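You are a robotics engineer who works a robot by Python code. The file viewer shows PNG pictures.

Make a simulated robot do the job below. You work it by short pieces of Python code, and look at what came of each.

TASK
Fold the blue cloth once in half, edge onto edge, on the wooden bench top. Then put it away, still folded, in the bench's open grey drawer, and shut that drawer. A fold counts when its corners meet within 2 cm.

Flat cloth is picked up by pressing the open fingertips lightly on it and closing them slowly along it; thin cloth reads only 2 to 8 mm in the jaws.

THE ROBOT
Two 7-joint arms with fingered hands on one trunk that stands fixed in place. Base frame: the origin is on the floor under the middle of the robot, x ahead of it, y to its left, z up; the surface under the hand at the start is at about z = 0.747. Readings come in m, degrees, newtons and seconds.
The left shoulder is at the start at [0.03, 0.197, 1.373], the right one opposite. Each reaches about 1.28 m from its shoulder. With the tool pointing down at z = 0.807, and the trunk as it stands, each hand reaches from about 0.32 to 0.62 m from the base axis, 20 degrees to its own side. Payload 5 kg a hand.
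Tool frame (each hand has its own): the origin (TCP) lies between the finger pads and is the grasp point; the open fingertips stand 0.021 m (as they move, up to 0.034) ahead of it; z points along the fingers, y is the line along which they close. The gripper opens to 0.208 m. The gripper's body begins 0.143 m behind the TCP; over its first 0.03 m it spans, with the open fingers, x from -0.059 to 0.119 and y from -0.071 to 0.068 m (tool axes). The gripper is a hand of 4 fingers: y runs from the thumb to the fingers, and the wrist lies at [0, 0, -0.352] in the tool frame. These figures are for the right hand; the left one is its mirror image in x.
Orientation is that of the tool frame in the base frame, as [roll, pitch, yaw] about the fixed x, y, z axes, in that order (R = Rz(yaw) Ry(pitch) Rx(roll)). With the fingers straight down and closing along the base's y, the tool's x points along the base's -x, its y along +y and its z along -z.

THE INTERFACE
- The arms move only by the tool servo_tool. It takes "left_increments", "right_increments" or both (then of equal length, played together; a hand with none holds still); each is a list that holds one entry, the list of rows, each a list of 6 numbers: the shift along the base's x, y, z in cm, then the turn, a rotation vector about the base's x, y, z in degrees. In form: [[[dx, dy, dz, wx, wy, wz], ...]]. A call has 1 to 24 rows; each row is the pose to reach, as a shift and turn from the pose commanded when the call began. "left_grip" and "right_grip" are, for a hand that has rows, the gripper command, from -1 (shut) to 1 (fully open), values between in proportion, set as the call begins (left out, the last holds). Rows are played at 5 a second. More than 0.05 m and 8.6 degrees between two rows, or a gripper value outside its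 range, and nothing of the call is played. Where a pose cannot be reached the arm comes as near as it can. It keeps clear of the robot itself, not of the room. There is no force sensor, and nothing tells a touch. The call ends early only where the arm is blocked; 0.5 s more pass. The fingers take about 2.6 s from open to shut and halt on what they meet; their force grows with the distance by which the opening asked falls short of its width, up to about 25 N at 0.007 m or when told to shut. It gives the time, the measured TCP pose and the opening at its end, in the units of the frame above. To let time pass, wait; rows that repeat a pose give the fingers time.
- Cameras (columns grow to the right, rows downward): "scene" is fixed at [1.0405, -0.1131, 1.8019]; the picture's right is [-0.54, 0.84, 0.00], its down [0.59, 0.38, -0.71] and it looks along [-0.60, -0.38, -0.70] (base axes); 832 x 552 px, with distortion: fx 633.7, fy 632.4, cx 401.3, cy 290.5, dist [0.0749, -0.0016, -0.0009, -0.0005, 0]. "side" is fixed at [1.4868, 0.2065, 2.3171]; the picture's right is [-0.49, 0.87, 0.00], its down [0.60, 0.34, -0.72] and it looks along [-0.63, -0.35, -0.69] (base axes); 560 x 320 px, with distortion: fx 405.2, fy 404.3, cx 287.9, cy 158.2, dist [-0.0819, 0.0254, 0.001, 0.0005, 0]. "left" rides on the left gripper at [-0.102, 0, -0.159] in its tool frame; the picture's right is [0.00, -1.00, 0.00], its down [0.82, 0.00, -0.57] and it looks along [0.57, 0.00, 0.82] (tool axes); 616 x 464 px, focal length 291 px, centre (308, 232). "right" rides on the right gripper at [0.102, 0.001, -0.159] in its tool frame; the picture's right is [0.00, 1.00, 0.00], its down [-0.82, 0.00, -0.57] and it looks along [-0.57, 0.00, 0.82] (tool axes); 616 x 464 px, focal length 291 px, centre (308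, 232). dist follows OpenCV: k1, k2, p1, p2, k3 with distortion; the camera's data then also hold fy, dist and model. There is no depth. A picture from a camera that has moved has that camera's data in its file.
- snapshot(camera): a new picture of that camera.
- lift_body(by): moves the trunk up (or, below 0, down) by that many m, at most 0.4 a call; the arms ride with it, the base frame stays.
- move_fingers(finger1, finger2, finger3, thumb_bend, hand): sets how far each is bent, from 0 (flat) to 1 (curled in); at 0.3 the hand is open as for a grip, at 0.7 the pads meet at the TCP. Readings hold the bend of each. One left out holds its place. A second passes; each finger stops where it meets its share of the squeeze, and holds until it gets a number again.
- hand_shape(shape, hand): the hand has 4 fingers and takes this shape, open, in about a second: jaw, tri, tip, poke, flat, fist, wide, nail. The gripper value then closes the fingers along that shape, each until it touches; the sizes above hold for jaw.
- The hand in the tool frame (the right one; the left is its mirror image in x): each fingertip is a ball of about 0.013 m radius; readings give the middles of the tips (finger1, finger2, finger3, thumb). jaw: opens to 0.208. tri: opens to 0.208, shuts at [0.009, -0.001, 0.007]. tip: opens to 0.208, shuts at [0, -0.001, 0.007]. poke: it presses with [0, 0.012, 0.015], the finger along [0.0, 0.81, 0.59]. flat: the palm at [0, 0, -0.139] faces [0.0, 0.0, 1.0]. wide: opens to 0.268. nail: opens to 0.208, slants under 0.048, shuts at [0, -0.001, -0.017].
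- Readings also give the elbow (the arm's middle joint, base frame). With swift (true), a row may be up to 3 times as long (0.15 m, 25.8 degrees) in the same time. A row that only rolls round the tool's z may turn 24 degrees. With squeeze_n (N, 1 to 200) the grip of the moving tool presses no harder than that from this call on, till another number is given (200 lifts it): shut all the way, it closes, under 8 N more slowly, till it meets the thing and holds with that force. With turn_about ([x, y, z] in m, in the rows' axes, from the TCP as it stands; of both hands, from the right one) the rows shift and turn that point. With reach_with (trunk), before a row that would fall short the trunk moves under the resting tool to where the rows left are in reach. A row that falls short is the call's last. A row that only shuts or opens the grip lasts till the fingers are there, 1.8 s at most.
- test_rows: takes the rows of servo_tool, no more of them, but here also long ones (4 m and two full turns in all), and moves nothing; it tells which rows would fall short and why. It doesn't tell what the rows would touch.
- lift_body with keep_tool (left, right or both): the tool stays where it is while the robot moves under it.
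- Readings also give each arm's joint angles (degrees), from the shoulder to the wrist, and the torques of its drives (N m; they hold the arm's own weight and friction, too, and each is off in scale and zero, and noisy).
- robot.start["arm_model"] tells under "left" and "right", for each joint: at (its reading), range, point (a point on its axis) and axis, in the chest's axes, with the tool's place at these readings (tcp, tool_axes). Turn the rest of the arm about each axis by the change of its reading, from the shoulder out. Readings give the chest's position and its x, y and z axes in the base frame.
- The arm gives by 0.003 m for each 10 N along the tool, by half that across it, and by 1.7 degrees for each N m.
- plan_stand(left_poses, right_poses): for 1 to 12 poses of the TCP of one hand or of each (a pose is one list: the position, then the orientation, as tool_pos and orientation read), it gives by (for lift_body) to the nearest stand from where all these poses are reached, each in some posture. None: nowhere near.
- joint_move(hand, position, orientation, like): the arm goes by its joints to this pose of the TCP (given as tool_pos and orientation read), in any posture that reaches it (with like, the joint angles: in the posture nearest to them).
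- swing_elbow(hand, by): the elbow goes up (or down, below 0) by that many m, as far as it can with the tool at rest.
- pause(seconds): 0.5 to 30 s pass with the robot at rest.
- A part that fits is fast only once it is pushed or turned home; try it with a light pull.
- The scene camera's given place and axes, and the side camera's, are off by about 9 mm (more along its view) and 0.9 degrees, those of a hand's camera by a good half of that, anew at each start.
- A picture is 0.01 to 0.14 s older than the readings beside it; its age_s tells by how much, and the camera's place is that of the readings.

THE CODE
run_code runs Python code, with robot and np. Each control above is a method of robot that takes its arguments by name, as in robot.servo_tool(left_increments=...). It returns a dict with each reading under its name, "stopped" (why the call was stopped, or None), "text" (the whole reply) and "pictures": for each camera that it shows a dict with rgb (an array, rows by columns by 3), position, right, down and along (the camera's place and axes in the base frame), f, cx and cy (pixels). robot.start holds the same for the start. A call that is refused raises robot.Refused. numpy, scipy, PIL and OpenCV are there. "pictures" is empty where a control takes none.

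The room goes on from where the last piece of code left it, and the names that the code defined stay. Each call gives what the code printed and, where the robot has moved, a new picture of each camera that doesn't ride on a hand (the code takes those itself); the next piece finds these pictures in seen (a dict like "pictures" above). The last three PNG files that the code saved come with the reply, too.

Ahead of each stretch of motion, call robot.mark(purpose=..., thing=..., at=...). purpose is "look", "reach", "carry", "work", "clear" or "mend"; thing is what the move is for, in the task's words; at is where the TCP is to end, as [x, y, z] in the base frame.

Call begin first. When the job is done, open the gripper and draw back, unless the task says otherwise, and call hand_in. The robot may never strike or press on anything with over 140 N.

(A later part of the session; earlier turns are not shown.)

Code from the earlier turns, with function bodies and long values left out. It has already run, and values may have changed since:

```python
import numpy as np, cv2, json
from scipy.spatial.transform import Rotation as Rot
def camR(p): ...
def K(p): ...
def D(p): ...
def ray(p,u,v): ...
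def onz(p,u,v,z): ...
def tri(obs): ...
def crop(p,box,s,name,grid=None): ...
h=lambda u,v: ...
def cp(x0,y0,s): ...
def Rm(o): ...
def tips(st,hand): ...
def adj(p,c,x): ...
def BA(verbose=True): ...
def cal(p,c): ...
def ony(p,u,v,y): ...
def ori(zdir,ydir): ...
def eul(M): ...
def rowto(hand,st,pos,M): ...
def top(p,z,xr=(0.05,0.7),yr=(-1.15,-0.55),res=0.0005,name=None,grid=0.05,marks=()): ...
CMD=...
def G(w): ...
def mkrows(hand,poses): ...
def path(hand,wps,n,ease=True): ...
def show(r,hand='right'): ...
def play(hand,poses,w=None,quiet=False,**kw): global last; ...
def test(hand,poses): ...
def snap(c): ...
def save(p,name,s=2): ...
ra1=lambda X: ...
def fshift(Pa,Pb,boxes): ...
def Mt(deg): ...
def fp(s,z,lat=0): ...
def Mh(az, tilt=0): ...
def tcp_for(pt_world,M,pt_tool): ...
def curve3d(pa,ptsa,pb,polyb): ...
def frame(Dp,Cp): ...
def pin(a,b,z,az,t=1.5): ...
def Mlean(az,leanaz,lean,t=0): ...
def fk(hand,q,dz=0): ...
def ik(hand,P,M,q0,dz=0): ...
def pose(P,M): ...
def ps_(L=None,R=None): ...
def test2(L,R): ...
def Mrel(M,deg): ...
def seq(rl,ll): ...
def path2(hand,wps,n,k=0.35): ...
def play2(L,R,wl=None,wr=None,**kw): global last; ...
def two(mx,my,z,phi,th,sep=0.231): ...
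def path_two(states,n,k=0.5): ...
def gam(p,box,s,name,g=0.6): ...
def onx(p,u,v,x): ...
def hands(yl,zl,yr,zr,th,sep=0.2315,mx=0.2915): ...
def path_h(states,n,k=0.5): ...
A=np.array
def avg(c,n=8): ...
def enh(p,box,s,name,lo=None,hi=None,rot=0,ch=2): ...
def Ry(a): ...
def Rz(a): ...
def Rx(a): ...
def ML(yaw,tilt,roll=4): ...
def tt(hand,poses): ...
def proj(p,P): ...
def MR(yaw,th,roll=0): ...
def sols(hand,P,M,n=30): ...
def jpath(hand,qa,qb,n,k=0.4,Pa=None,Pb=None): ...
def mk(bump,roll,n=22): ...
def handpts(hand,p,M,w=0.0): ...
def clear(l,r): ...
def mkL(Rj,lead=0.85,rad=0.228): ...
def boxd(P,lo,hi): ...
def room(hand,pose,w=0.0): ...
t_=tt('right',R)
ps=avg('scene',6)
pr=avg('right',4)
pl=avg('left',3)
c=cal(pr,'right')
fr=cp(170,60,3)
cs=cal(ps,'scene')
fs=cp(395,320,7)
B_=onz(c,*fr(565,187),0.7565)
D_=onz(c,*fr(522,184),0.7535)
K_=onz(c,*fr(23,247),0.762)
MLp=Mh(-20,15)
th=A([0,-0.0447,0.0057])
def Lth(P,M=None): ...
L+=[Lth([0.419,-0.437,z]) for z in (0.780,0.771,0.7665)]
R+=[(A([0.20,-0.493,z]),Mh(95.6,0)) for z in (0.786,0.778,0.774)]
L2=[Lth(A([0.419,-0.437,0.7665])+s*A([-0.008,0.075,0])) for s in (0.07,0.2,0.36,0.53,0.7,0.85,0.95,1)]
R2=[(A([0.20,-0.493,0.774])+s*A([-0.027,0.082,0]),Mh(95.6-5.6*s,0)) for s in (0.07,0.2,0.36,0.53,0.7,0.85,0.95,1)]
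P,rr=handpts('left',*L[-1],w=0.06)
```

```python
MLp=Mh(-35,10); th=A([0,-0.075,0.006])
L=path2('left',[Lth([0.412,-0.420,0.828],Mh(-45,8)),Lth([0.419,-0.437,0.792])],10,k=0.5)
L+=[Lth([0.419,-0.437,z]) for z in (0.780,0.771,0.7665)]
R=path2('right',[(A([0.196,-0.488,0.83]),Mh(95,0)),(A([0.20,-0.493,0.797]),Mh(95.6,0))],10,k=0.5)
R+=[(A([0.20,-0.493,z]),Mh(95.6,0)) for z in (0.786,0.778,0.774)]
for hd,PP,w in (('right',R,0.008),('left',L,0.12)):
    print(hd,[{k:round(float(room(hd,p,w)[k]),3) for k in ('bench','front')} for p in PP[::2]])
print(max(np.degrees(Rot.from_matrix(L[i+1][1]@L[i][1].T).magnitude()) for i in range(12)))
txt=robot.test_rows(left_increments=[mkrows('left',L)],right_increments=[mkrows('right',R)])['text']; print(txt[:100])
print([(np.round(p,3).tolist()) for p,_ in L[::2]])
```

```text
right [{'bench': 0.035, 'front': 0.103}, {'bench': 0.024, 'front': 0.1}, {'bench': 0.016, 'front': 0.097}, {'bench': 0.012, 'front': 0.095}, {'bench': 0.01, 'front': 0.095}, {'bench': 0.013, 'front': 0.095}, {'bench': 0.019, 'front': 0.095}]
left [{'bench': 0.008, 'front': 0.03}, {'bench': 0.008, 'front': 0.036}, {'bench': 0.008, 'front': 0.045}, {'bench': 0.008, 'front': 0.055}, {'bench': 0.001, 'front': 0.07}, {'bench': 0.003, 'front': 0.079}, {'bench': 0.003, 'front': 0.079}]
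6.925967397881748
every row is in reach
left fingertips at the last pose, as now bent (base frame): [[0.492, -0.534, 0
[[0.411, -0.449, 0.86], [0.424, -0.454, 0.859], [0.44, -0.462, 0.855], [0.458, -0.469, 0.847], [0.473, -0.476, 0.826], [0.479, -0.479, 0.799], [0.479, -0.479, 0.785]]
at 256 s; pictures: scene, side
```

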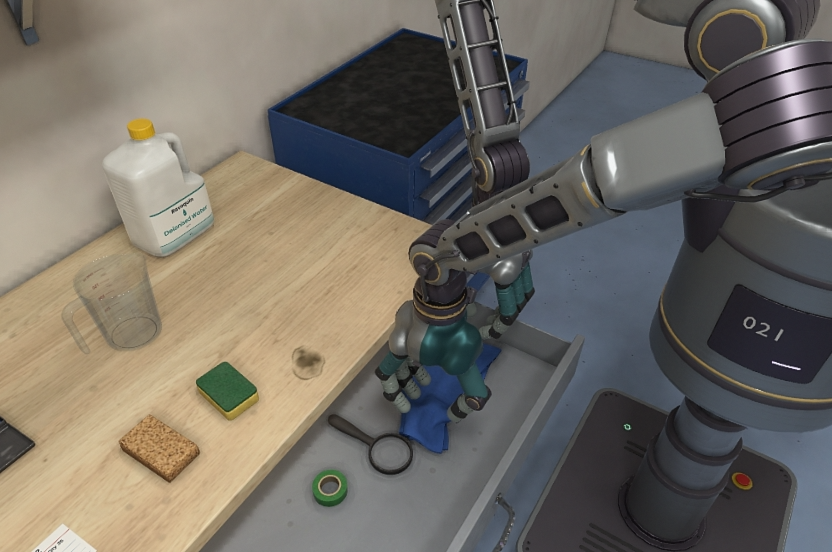

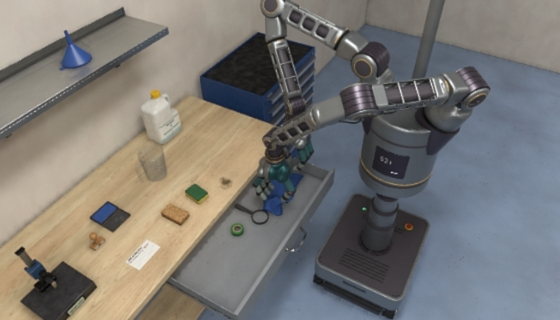

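```python
MLp=Mh(-28,10)
L=path2('left',[Lth([0.412,-0.416,0.828],Mh(-38,8)),Lth([0.419,-0.437,0.792])],10,k=0.5)
L+=[Lth([0.419,-0.437,z]) for z in (0.780,0.771,0.7665)]
print(min(room('left',p,0.12)['bench'] for p in L),max(np.degrees(Rot.from_matrix(L[i+1][1]@L[i][1].T).magnitude()) for i in range(12)))
txt=robot.test_rows(left_increments=[mkrows('left',L)],right_increments=[mkrows('right',R)])['text']; print(txt[:60])
assert txt.startswith('every')
robot.mark(purpose='mend',thing='blue cloth',at=list(L[-1][0]))
r=play2(L,R,wl=0.12,wr=0.008)
print(tips(r,'left'))
ps=avg('scene',4); pr=avg('right',3); pl=avg('left',3)
gam(pl,(150,0,560,400),3,'a.png',0.55)
gam(ps,(360,320,520,480),6,'b.png',0.6)
```

```text
0.008107078316037023 7.78017067676663
every row is in reach
left fingertips at the last pose, as n
t 259.5 stopped None pos [0.4806, -0.47, 0.7876] cmd [ 0.4833 -0.4712  0.7854] ori [170.3, 0.2, 62.2] w 0.1193
  tips [[-0.0371, 0.0722, 0.0078], [0.0, 0.0727, 0.0081], [0.0364, 0.0719, 0.0082], [-0.0006, -0.0751, 0.006]] bend [0.47, 0.47, 0.47, 0.47] tipz [0.7922 0.7919 0.7915 0.769 ]
  q [-46.5, 97.6, 6.1, 67.2, -50.5, 30.0, 64.0] tau [-7.02, -47.08, 3.8, -13.7, -0.85, -0.24, 0.31] elbow [0.3468, -0.1613, 1.4745] chest [0.002, -0.0052, 1.4574]
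t 259.5 stopped None pos [0.199, -0.4928, 0.7768] cmd [ 0.2   -0.493  0.774] ori [179.8, -0.2, -174.1] w 0.0079
  tips [[0.0374, 0.0161, 0.0076], [-0.0002, 0.0171, 0.0076], [-0.037, 0.0158, 0.0086], [0.0006, -0.0192, 0.0065]] bend [0.69, 0.69, 0.69, 0.68] tipz [0.7694 0.7693 0.7681 0.7702]
  q [91.0, 60.2, 25.4, 129.7, -136.6, 37.4, -39.1] tau [-2.84, -36.33, 9.15, 7.51, -0.09, 0.15, -0.04] elbow [0.0391, -0.6745, 1.5015] chest [0.002, -0.0052, 1.4574]
[[ 0.5274 -0.5366  0.7922]
 [ 0.5452 -0.504   0.7919]
 [ 0.5615 -0.4715  0.7915]
 [ 0.4157 -0.4365  0.769 ]]
at 259 s; pictures: scene, side, a.png, b.png
```

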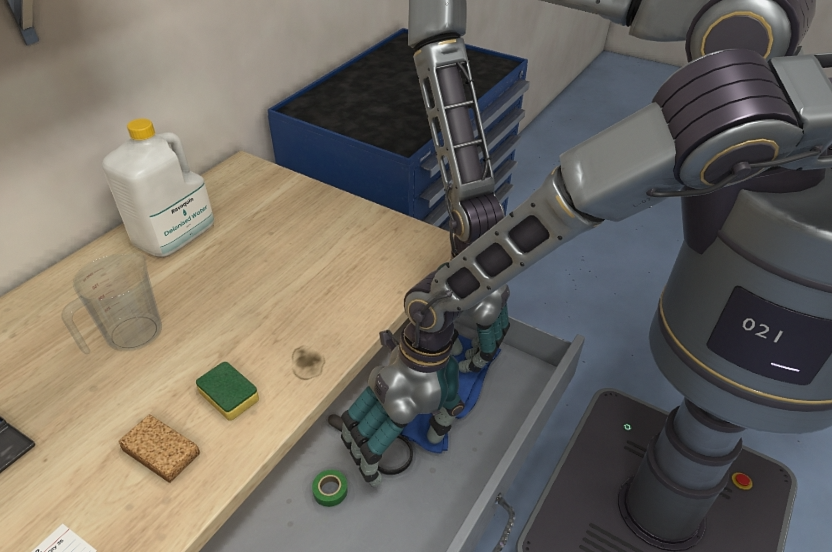

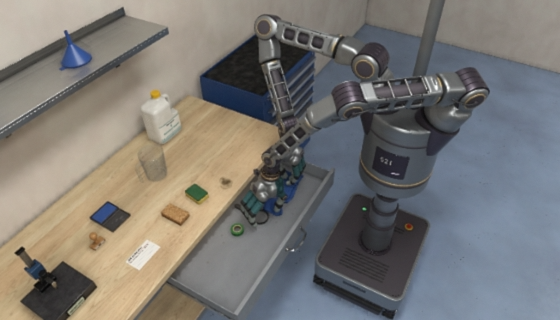

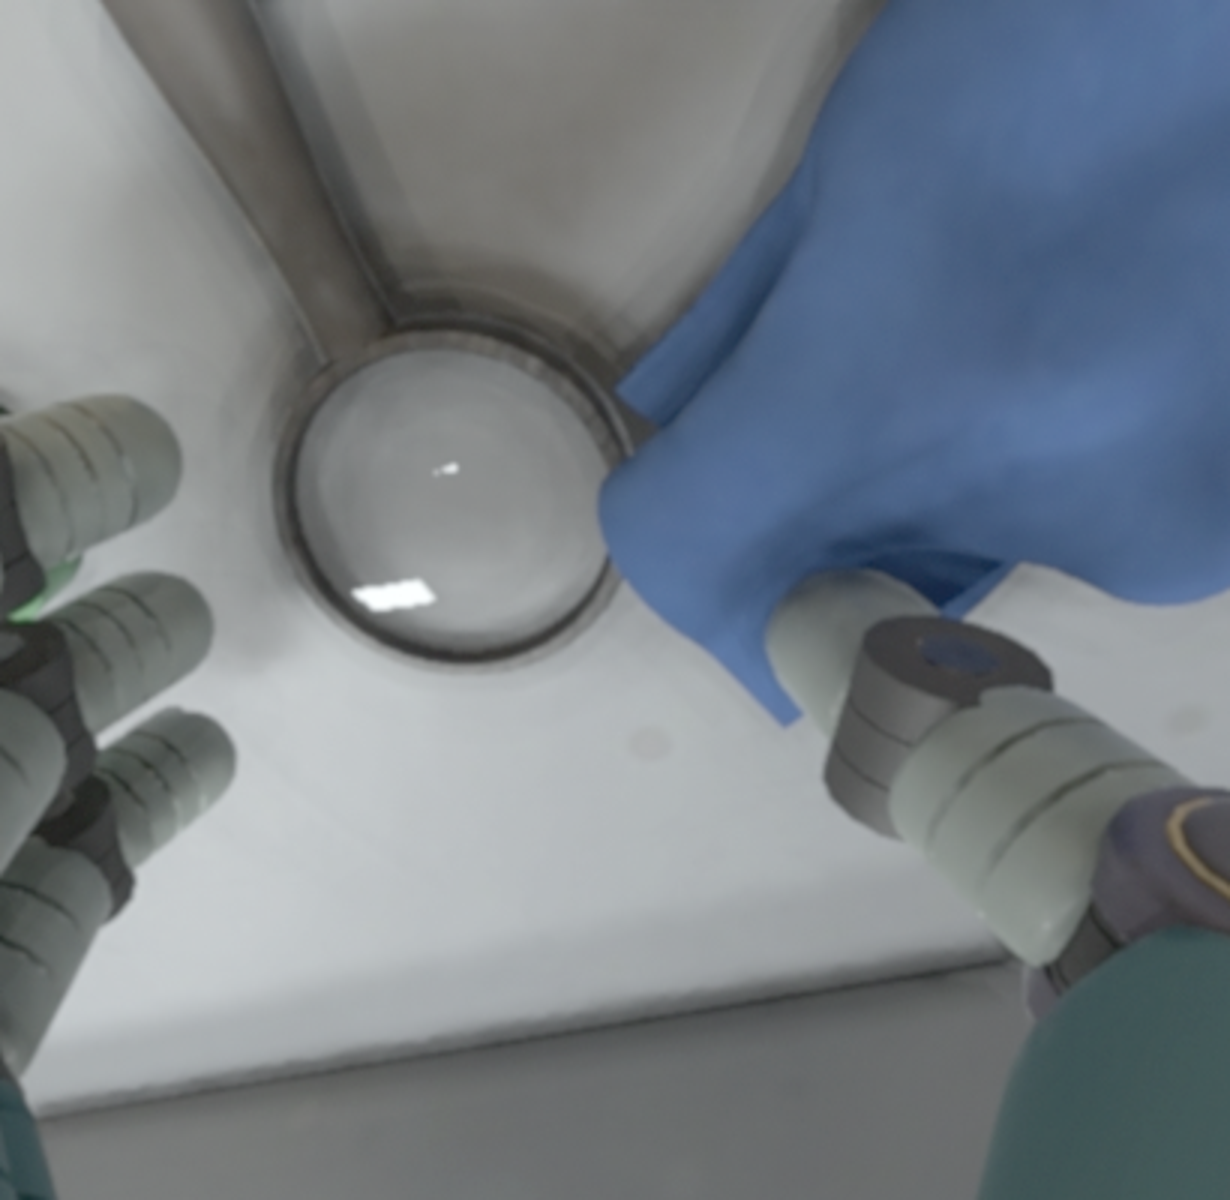

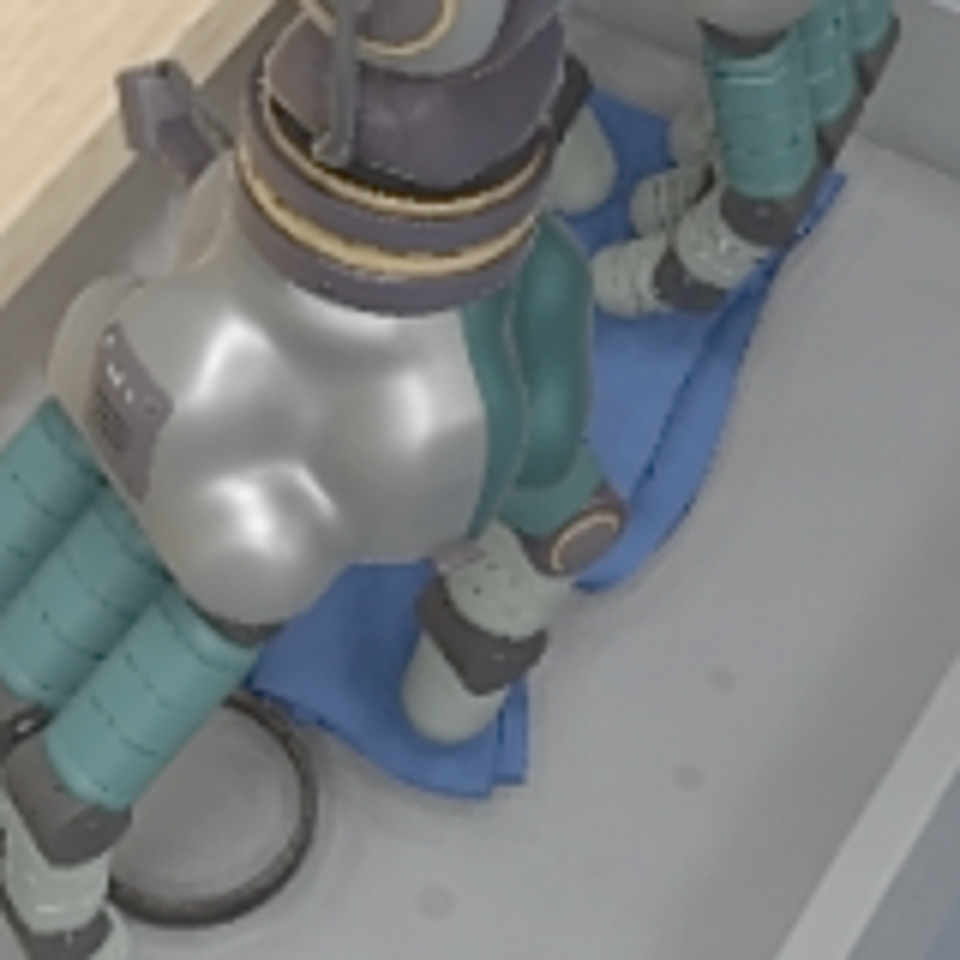

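```python
S=(0.07,0.2,0.36,0.53,0.7,0.85,0.95,1)
L2=[Lth(A([0.419,-0.437,0.7665])+s*A([-0.008,0.075,0])) for s in S]
R2=[(A([0.20,-0.493,0.774])+s*A([-0.027,0.082,0]),Mh(95.6-5.6*s,0)) for s in S]
test2(L2,R2)
print(room('left',L2[-1],0.12),room('right',R2[-1],0.008))
ps=cal(avg('scene',6),'scene')
gam(ps,(150,100,600,450),3,'a.png',0.7)
top(ps,0.757,xr=(0.08,0.68),yr=(-0.65,-0.25),name='b.png')
pl=avg('left',4); gam(pl,(0,0,616,464),2,'c.png',0.7)
```

```text
every row is in reach
left fingertips at the last pose, as now bent (base frame): [[0.52, -0.462, 0.791], [0.538, -0.429, 0.791], [0.556, -0.397, 0.791], [0.409, -0.361, 0.767]]
right fingertips at the last pose, as now bent (base frame): [[0.136, -0.395, 0.766], [0.173, -0.394, 0.766], [0.21, -0.395, 0.766], [0.173, -0.43, 0.768]]
{'bench': np.float64(0.09602782432109537), 'side': np.float64(0.2169421028291935), 'front': np.float64(0.011471521333542529), 'floor': np.float64(0.0020000000000000018)} {'bench': np.float64(0.09403096920755832), 'side': np.float64(0.00700000000000001), 'front': np.float64(0.015999999999999976), 'floor': np.float64(0.0025000000000000577)}
at 259 s; pictures: scene, side, a.png, b.png, c.png
```

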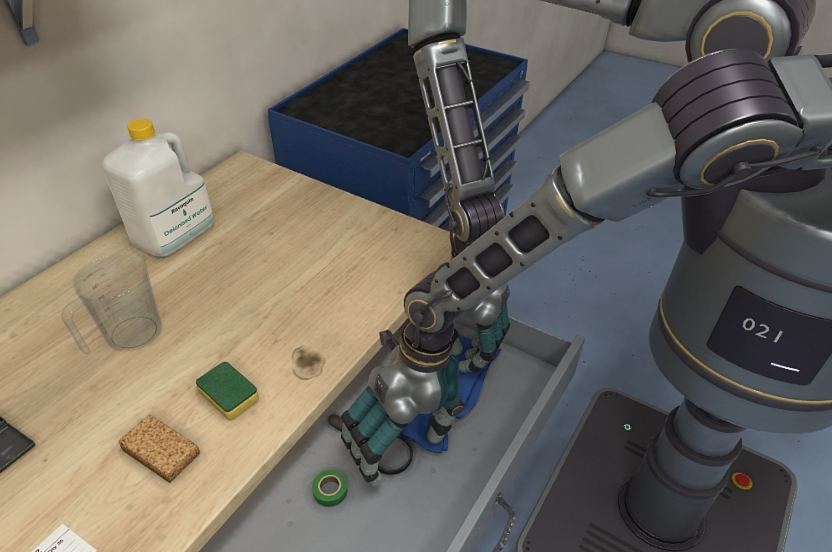

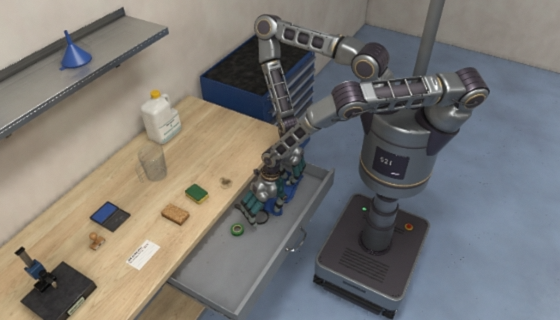

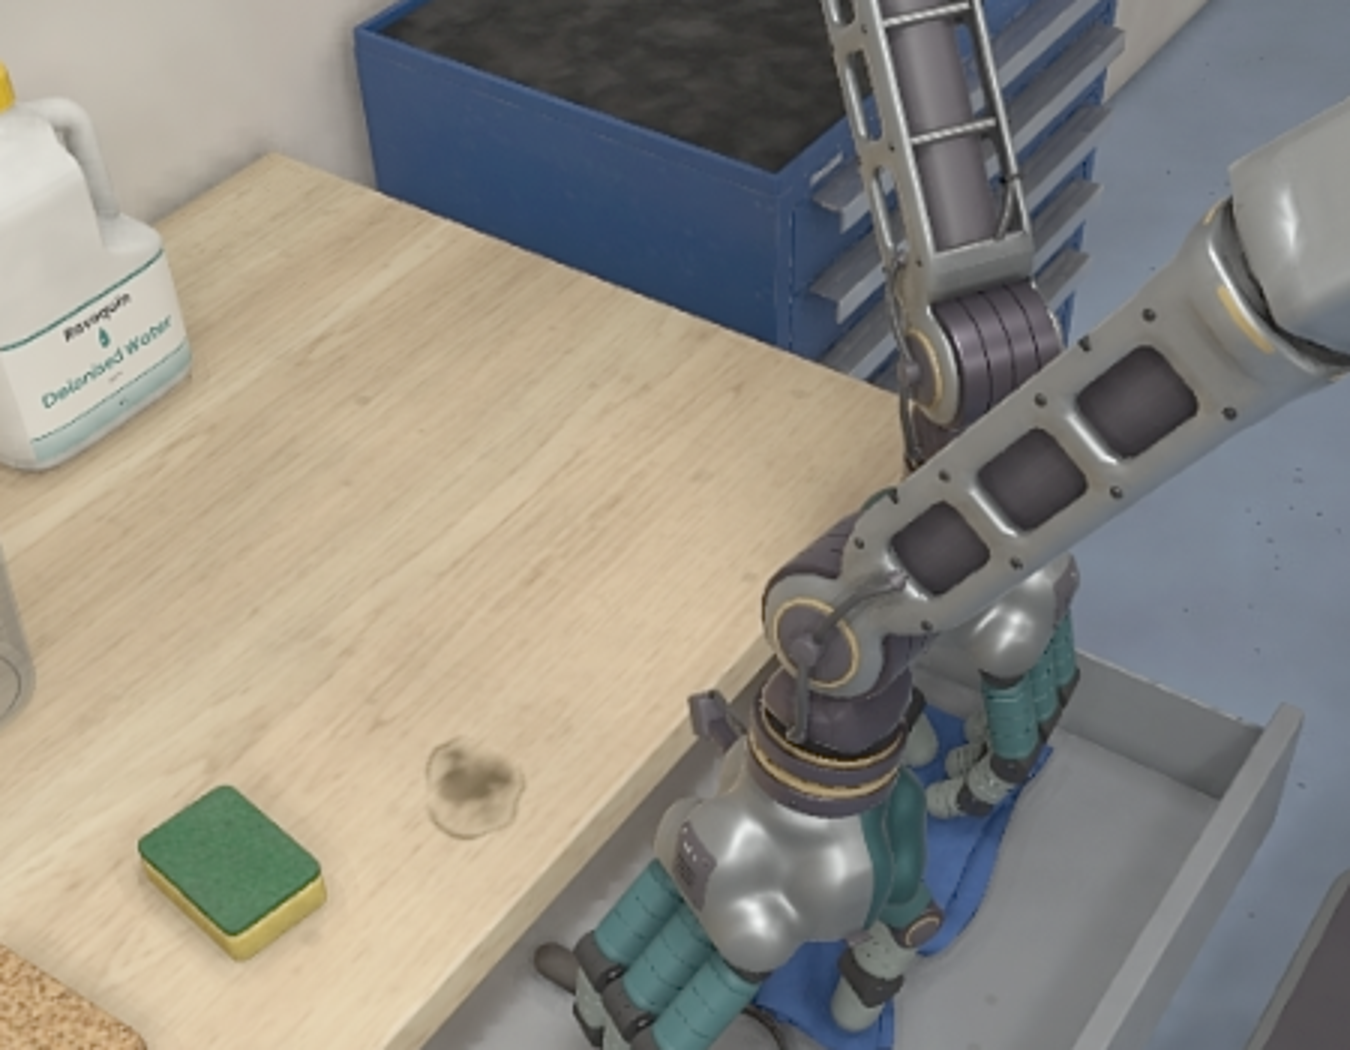

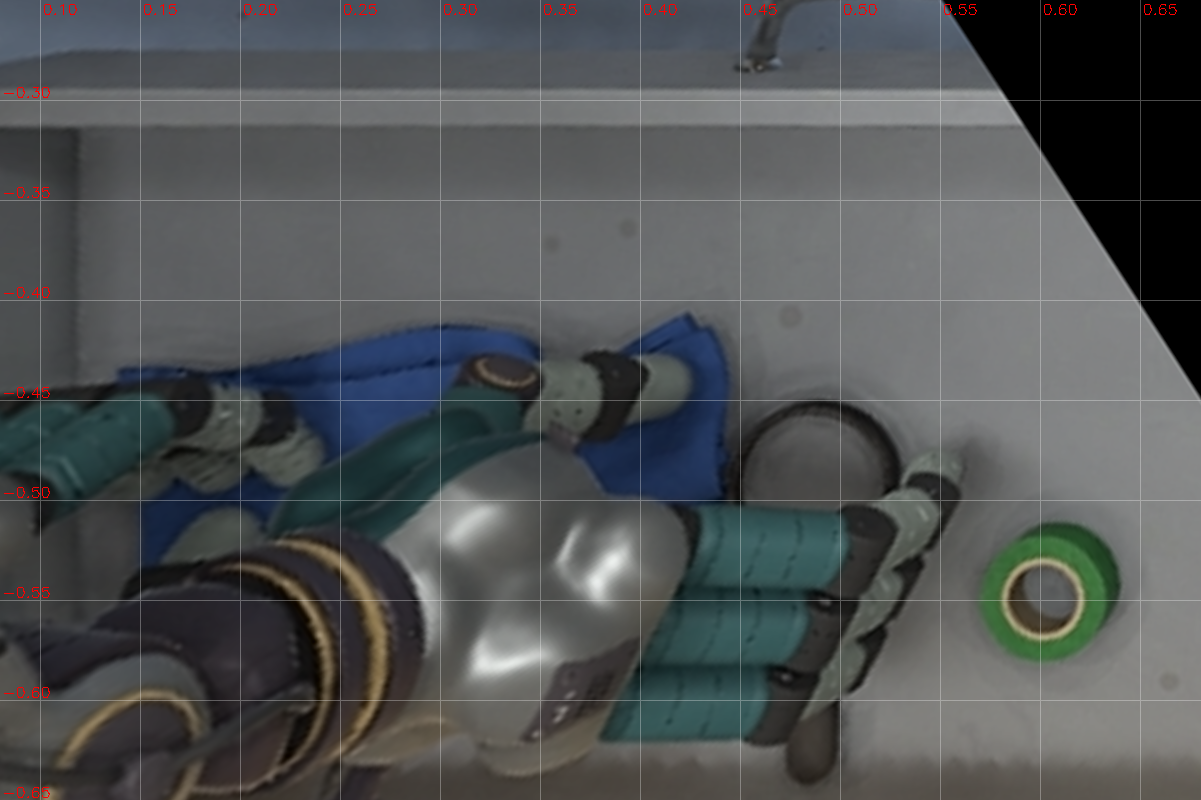

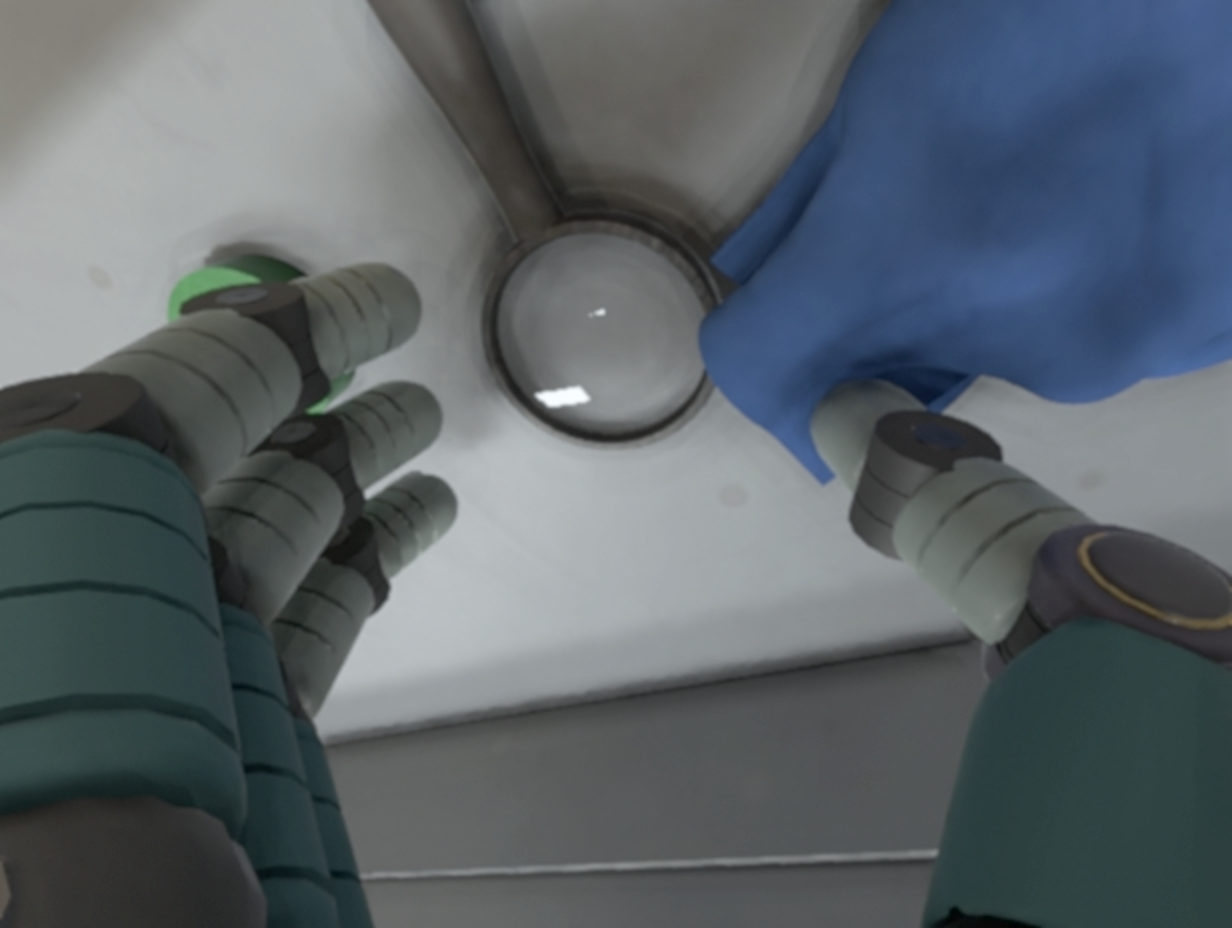

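```python
robot.mark(purpose='mend',thing='blue cloth',at=[float(v) for v in L2[-1][0]])
r=play2(L2,R2)
ps=cal(avg('scene',6),'scene')
top(ps,0.757,xr=(0.08,0.68),yr=(-0.65,-0.25),name='b.png')
pl=avg('left',4); gam(pl,(0,0,616,464),2,'c.png',0.7)
pr=avg('right',4); gam(pr,(0,0,616,464),2,'a.png',0.7)
```

```text
t 261.5 stopped None pos [0.4729, -0.3955, 0.7863] cmd [ 0.4753 -0.3962  0.7854] ori [170.2, 0.3, 62.2] w 0.1193
  tips [[-0.0375, 0.0726, 0.0082], [0.0, 0.0727, 0.0081], [0.0372, 0.0724, 0.0083], [-0.0006, -0.0751, 0.006]] bend [0.47, 0.47, 0.47, 0.47] tipz [0.7908 0.7907 0.7902 0.7676]
  q [-47.8, 91.8, -1.1, 81.6, -52.8, 19.2, 70.5] tau [-7.29, -43.62, 2.21, -10.72, -0.58, -0.09, 0.21] elbow [0.352, -0.155, 1.5251] chest [0.0029, -0.0054, 1.4559]
t 261.5 stopped None pos [0.1735, -0.4116, 0.7764] cmd [ 0.173 -0.411  0.774] ori [-179.9, -0.2, -180.0] w 0.0091
  tips [[0.0374, 0.0161, 0.0076], [-0.0002, 0.0171, 0.0076], [-0.0372, 0.0164, 0.0079], [0.0003, -0.0203, 0.0053]] bend [0.69, 0.69, 0.68, 0.68] tipz [0.7689 0.7688 0.7683 0.7711]
  q [95.8, 67.4, 27.7, 137.7, -145.7, 50.6, -27.6] tau [-1.27, -31.03, 7.01, 13.13, 0.67, -0.47, 0.0] elbow [0.0043, -0.6762, 1.4415] chest [0.0029, -0.0054, 1.4559]
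at 261 s; pictures: scene, side, b.png, c.png, a.png
```

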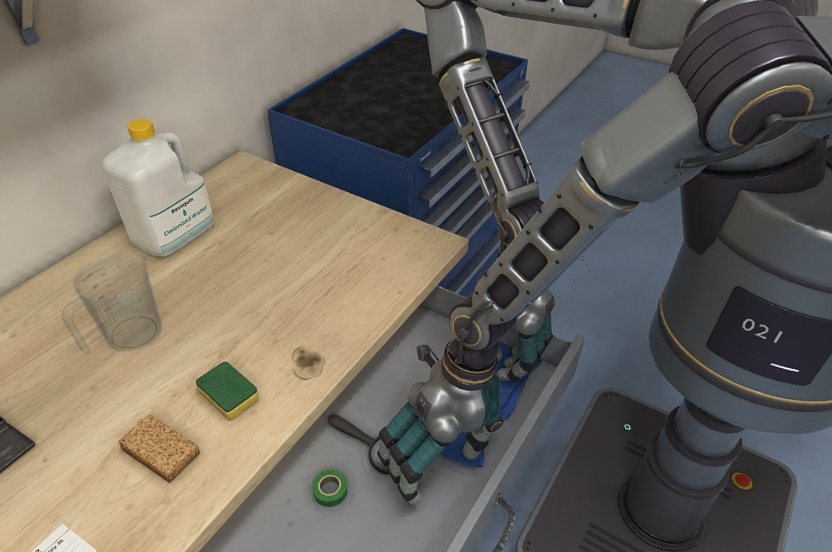

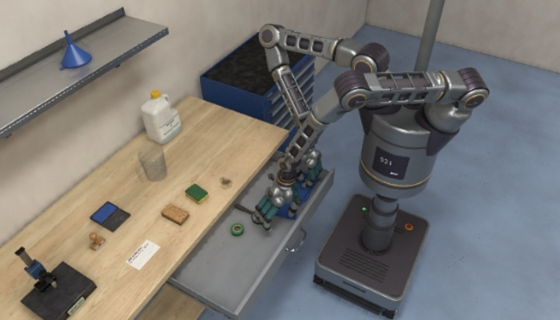

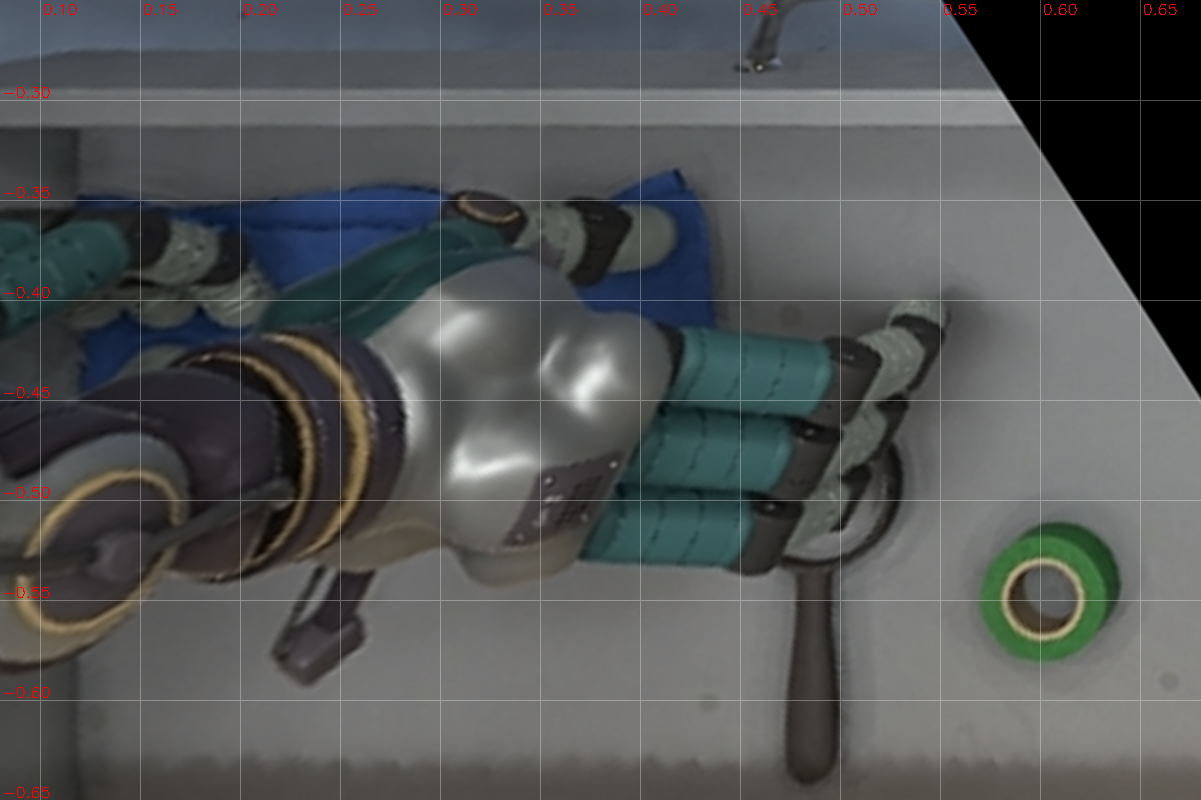

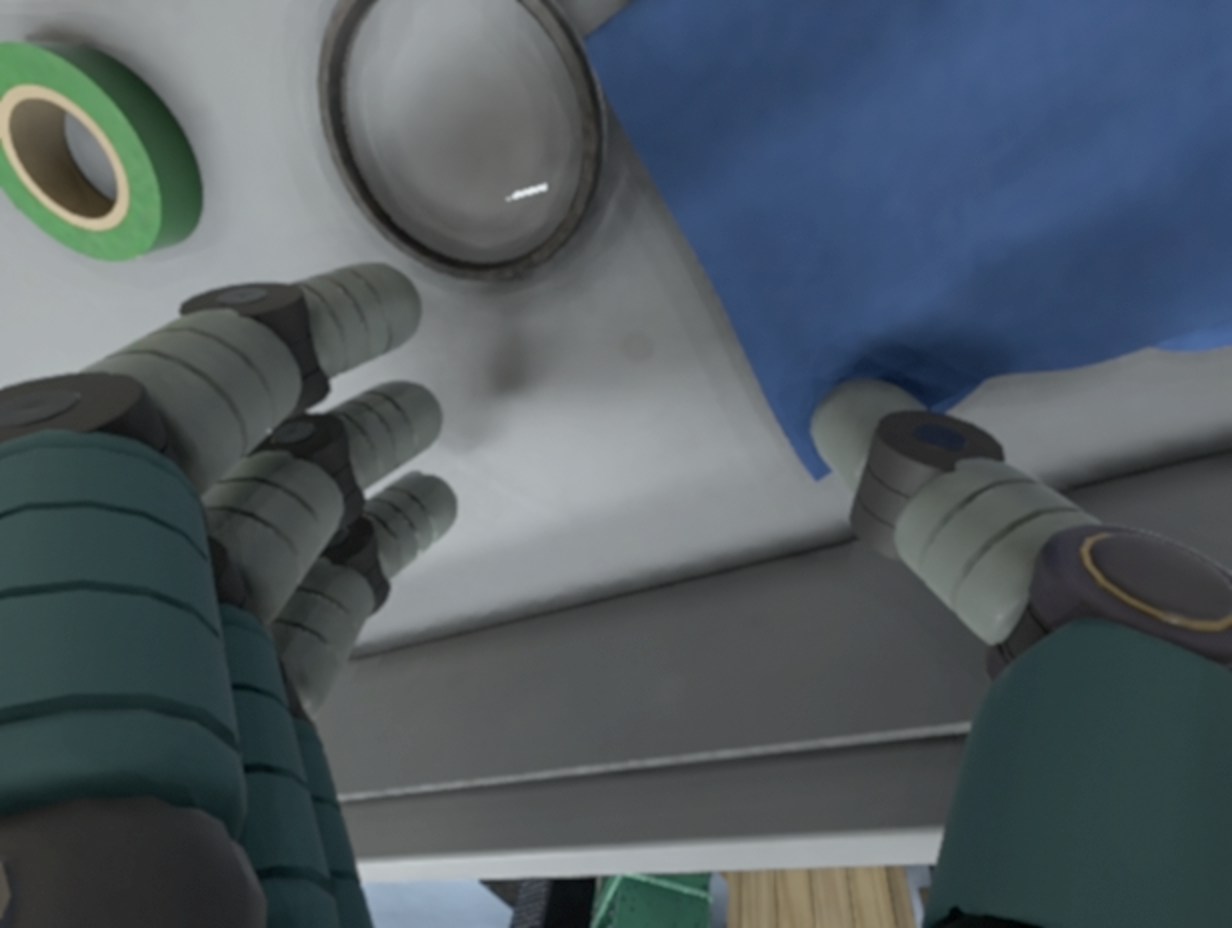

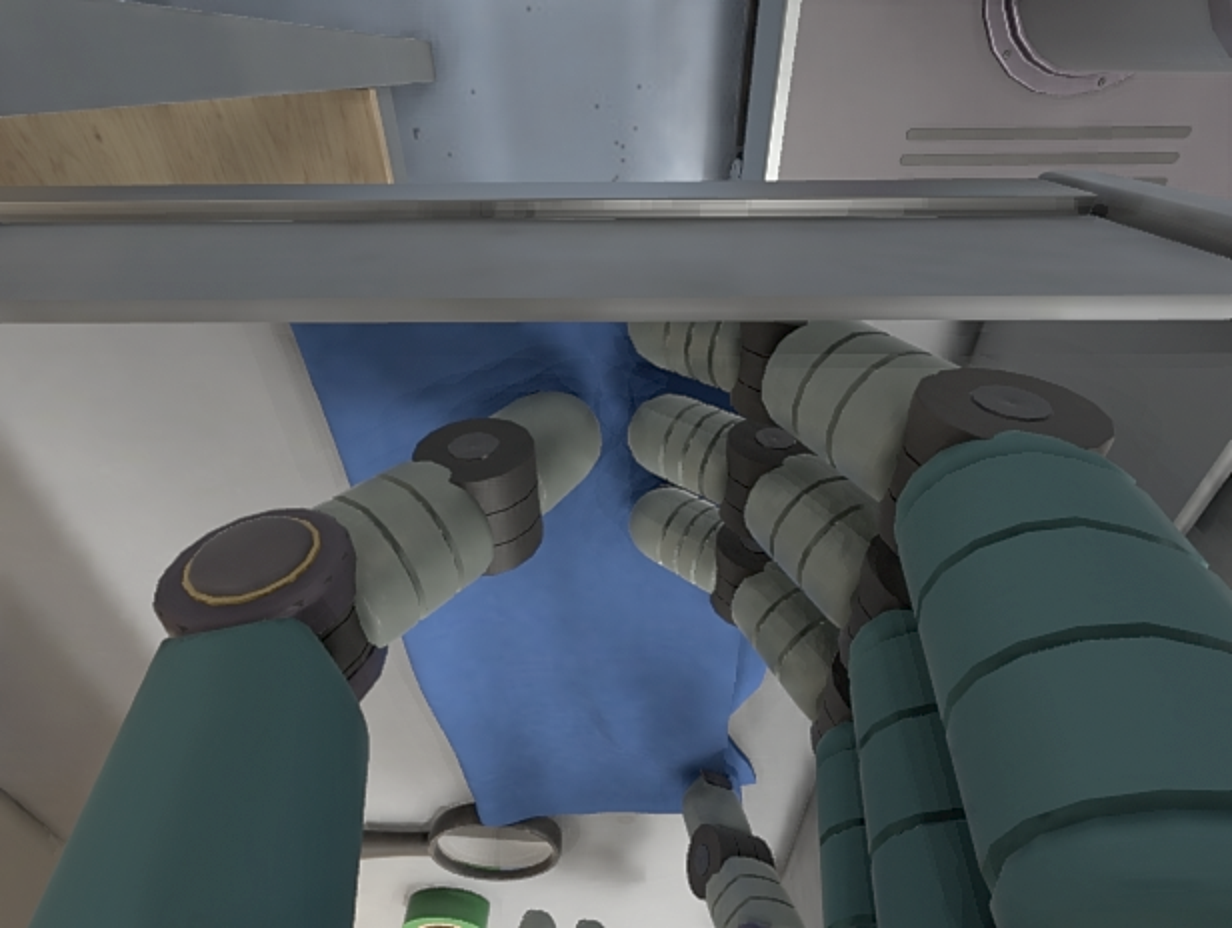

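```python
prc=cal(pr,'right')
top(prc,0.757,xr=(0.25,0.55),yr=(-0.55,-0.30),res=0.0003,name='a.png')
top(ps,0.757,xr=(0.33,0.48),yr=(-0.42,-0.31),res=0.00015,name='b.png',grid=0.01)
top(pl,0.757,xr=(0.25,0.55),yr=(-0.55,-0.30),res=0.0003,name='c.png')
```

```text
at 261 s; pictures: a.png, b.png, c.png
```

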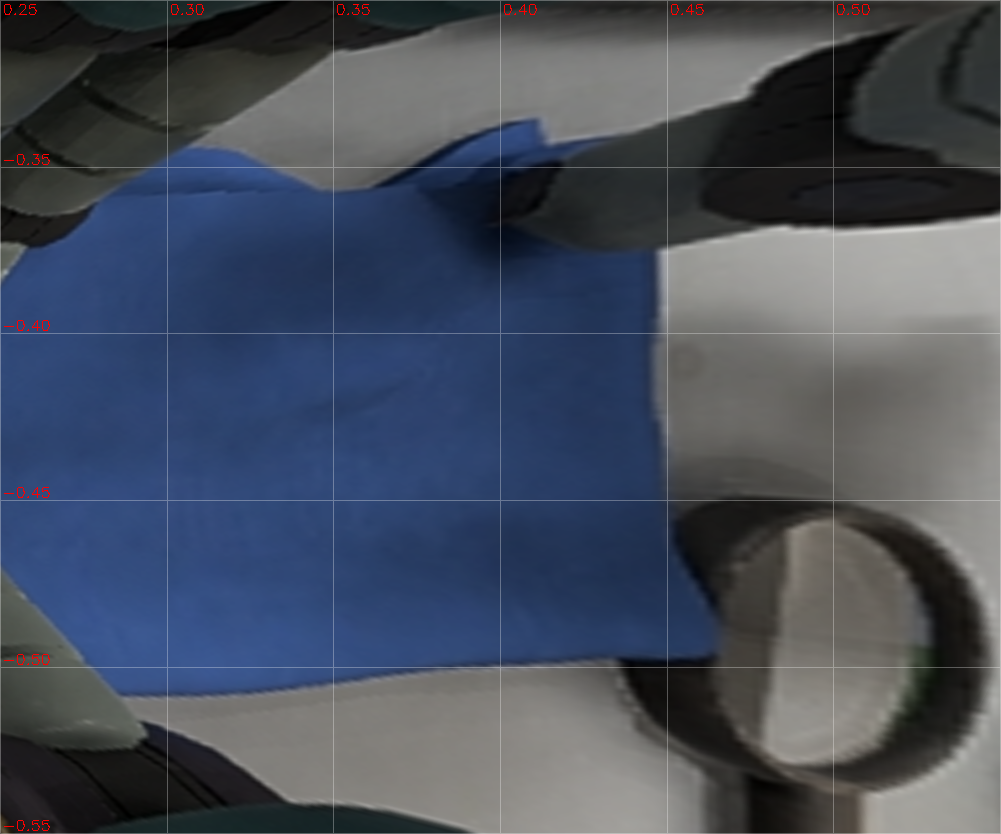

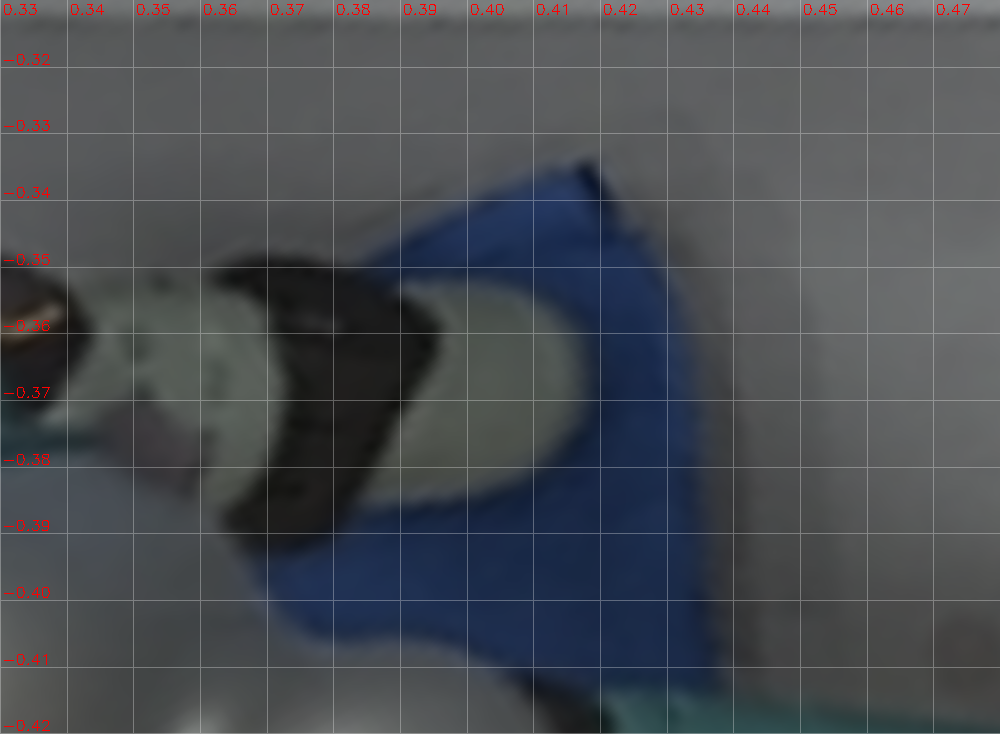

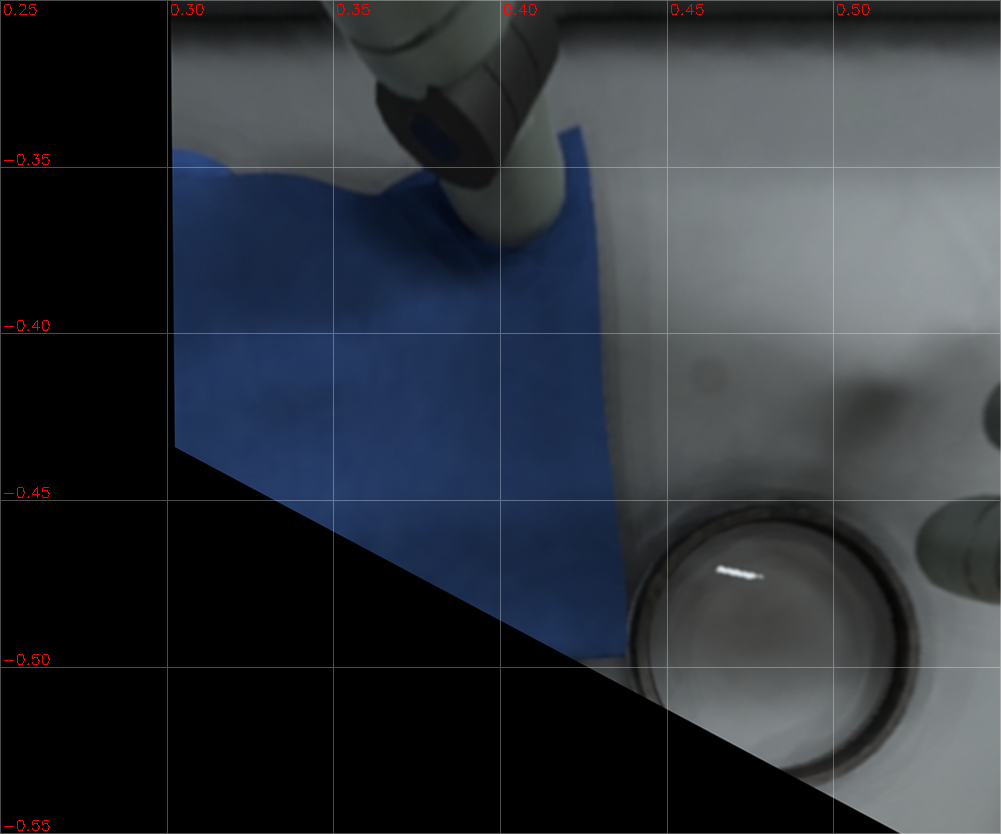

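```python
pL,ML0=CMD['left']; pR,MR0=CMD['right']
Lu=path2('left',[(pL+A([0,0,0.03]),ML0),(pL+A([0.0,0.0,0.09]),ML0)],5)
Ru=path2('right',[(pR+A([0.002,0,0.03]),MR0),(pR+A([0.02,-0.025,0.11]),MR0)],5)
test2(Lu,Ru)
for l,r_ in zip(Lu,Ru): print(room('right',r_,0.008), clear(l,r_))
for j in robot.start['arm_model']['right']['joints'] if isinstance(robot.start['arm_model']['right'],dict) and 'joints' in robot.start['arm_model']['right'] else [robot.start['arm_model']['right']]: print(j)
```

```text
every row is in reach
left fingertips at the last pose, as now bent (base frame): [[0.521, -0.463, 0.881], [0.538, -0.429, 0.881], [0.556, -0.397, 0.881], [0.409, -0.361, 0.857]]
right fingertips at the last pose, as now bent (base frame): [[0.156, -0.42, 0.876], [0.193, -0.419, 0.876], [0.23, -0.419, 0.876], [0.193, -0.456, 0.879]]
{'bench': np.float64(0.09119832938227229), 'side': np.float64(0.009070409014179631), 'front': np.float64(0.016002254341568056), 'floor': np.float64(0.021891535833207798)} 0.1310598401592899
{'bench': np.float64(0.09015329748430896), 'side': np.float64(0.011894541383833116), 'front': np.float64(0.02477403187473137), 'floor': np.float64(0.046305747854145984)} 0.12870082736579583
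{'bench': np.float64(0.08445922415552075), 'side': np.float64(0.01948152930100145), 'front': np.float64(0.04678758085110209), 'floor': np.float64(0.07198863473045658)} 0.12533366151122974
{'bench': np.float64(0.0788115172878512), 'side': np.float64(0.03371187445725867), 'front': np.float64(0.06824304995489049), 'floor': np.float64(0.09519469255533397)} 0.12169544084932496
{'bench': np.float64(0.07671311299921238), 'side': np.float64(0.04922539674441621), 'front': np.float64(0.0832824254337091), 'floor': np.float64(0.11250000000000004)} 0.11878824521363848
{'at': [32.74, 11.09, 1.05, 112.02, -23.27, 48.27, -107.45], 'range': [[-129.0, 129.0], [-84.0, 118.0], [-147.0, 147.0], [2.0, 147.0], [-164.0, 164.0], [-115.0, 115.0], [-172.0, 172.0]], 'point': [[0.0259, -0.1331, -0.1651], [0.0254, -0.1938, 0.0022], [0.0482, -0.2558, 0.1296], [0.1374, -0.4186, 0.4117], [0.2584, -0.4746, 0.3481], [0.4734, -0.5426, 0.1497], [0.4738, -0.5428, 0.0797]], 'axis': [[0.0032, 0.3408, -0.9401], [0.5398, 0.7908, 0.2885], [0.1588, -0.4322, 0.8877], [0.5246, 0.7986, 0.295], [0.7158, -0.2262, -0.6606], [0.2999, 0.954, -0.0016], [0.0058, -0.0035, -1.0]], 'slides': [False, False, False, False, False, False, False], 'tcp': [0.4754, -0.5438, -0.2025], 'tool_axes': [[-1.0, 0.0, -0.0058], [0.0, 1.0, -0.0036], [0.0058, -0.0035, -1.0]]}
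at 261 s; pictures: scene, side
```

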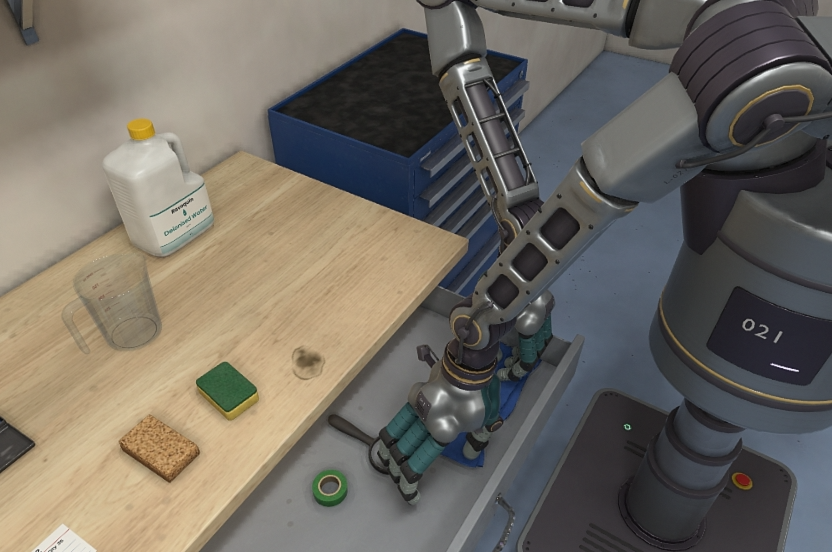

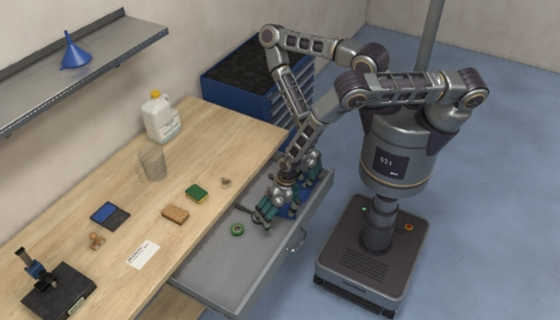

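```python
robot.mark(purpose='clear',thing='blue cloth',at=[float(v) for v in Lu[-1][0]])
r=play2(Lu,Ru)
ps=cal(avg('scene',10),'scene')
top(ps,0.757,xr=(0.08,0.58),yr=(-0.58,-0.28),res=0.0004,name='b.png')
pl=avg('left',6); gam(pl,(0,0,616,464),2,'c.png',0.7)
pr=avg('right',6); gam(pr,(0,0,616,464),2,'a.png',0.7)
```

```text
t 263.1 stopped None pos [0.4738, -0.395, 0.8737] cmd [ 0.4753 -0.3962  0.8754] ori [170.2, 0.0, 62.1] w 0.1194
  tips [[-0.0375, 0.0726, 0.0082], [0.0, 0.0727, 0.0081], [0.0372, 0.0724, 0.0083], [-0.0006, -0.0751, 0.006]] bend [0.47, 0.47, 0.47, 0.47] tipz [0.878  0.8781 0.8778 0.855 ]
  q [-48.6, 82.5, 0.4, 88.7, -50.9, 22.0, 68.8] tau [-8.18, -46.28, 3.8, -12.25, -0.49, -0.35, 0.4] elbow [0.3435, -0.1349, 1.6029] chest [0.0028, -0.0061, 1.4555]
t 263.1 stopped None pos [0.192, -0.4347, 0.885] cmd [ 0.193 -0.436  0.884] ori [179.7, -0.3, 179.9] w 0.0093
  tips [[0.0375, 0.0172, 0.0074], [-0.0002, 0.0171, 0.0076], [-0.0372, 0.0164, 0.0079], [0.0003, -0.0203, 0.0053]] bend [0.69, 0.69, 0.69, 0.68] tipz [0.8779 0.8775 0.877  0.8796]
  q [94.3, 50.7, 33.6, 145.2, -132.9, 43.4, -29.8] tau [-2.17, -33.13, 9.38, 10.04, 0.22, 0.18, 0.04] elbow [0.0251, -0.6585, 1.5852] chest [0.0028, -0.0061, 1.4555]
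at 263 s; pictures: scene, side, b.png, c.png, a.png
```

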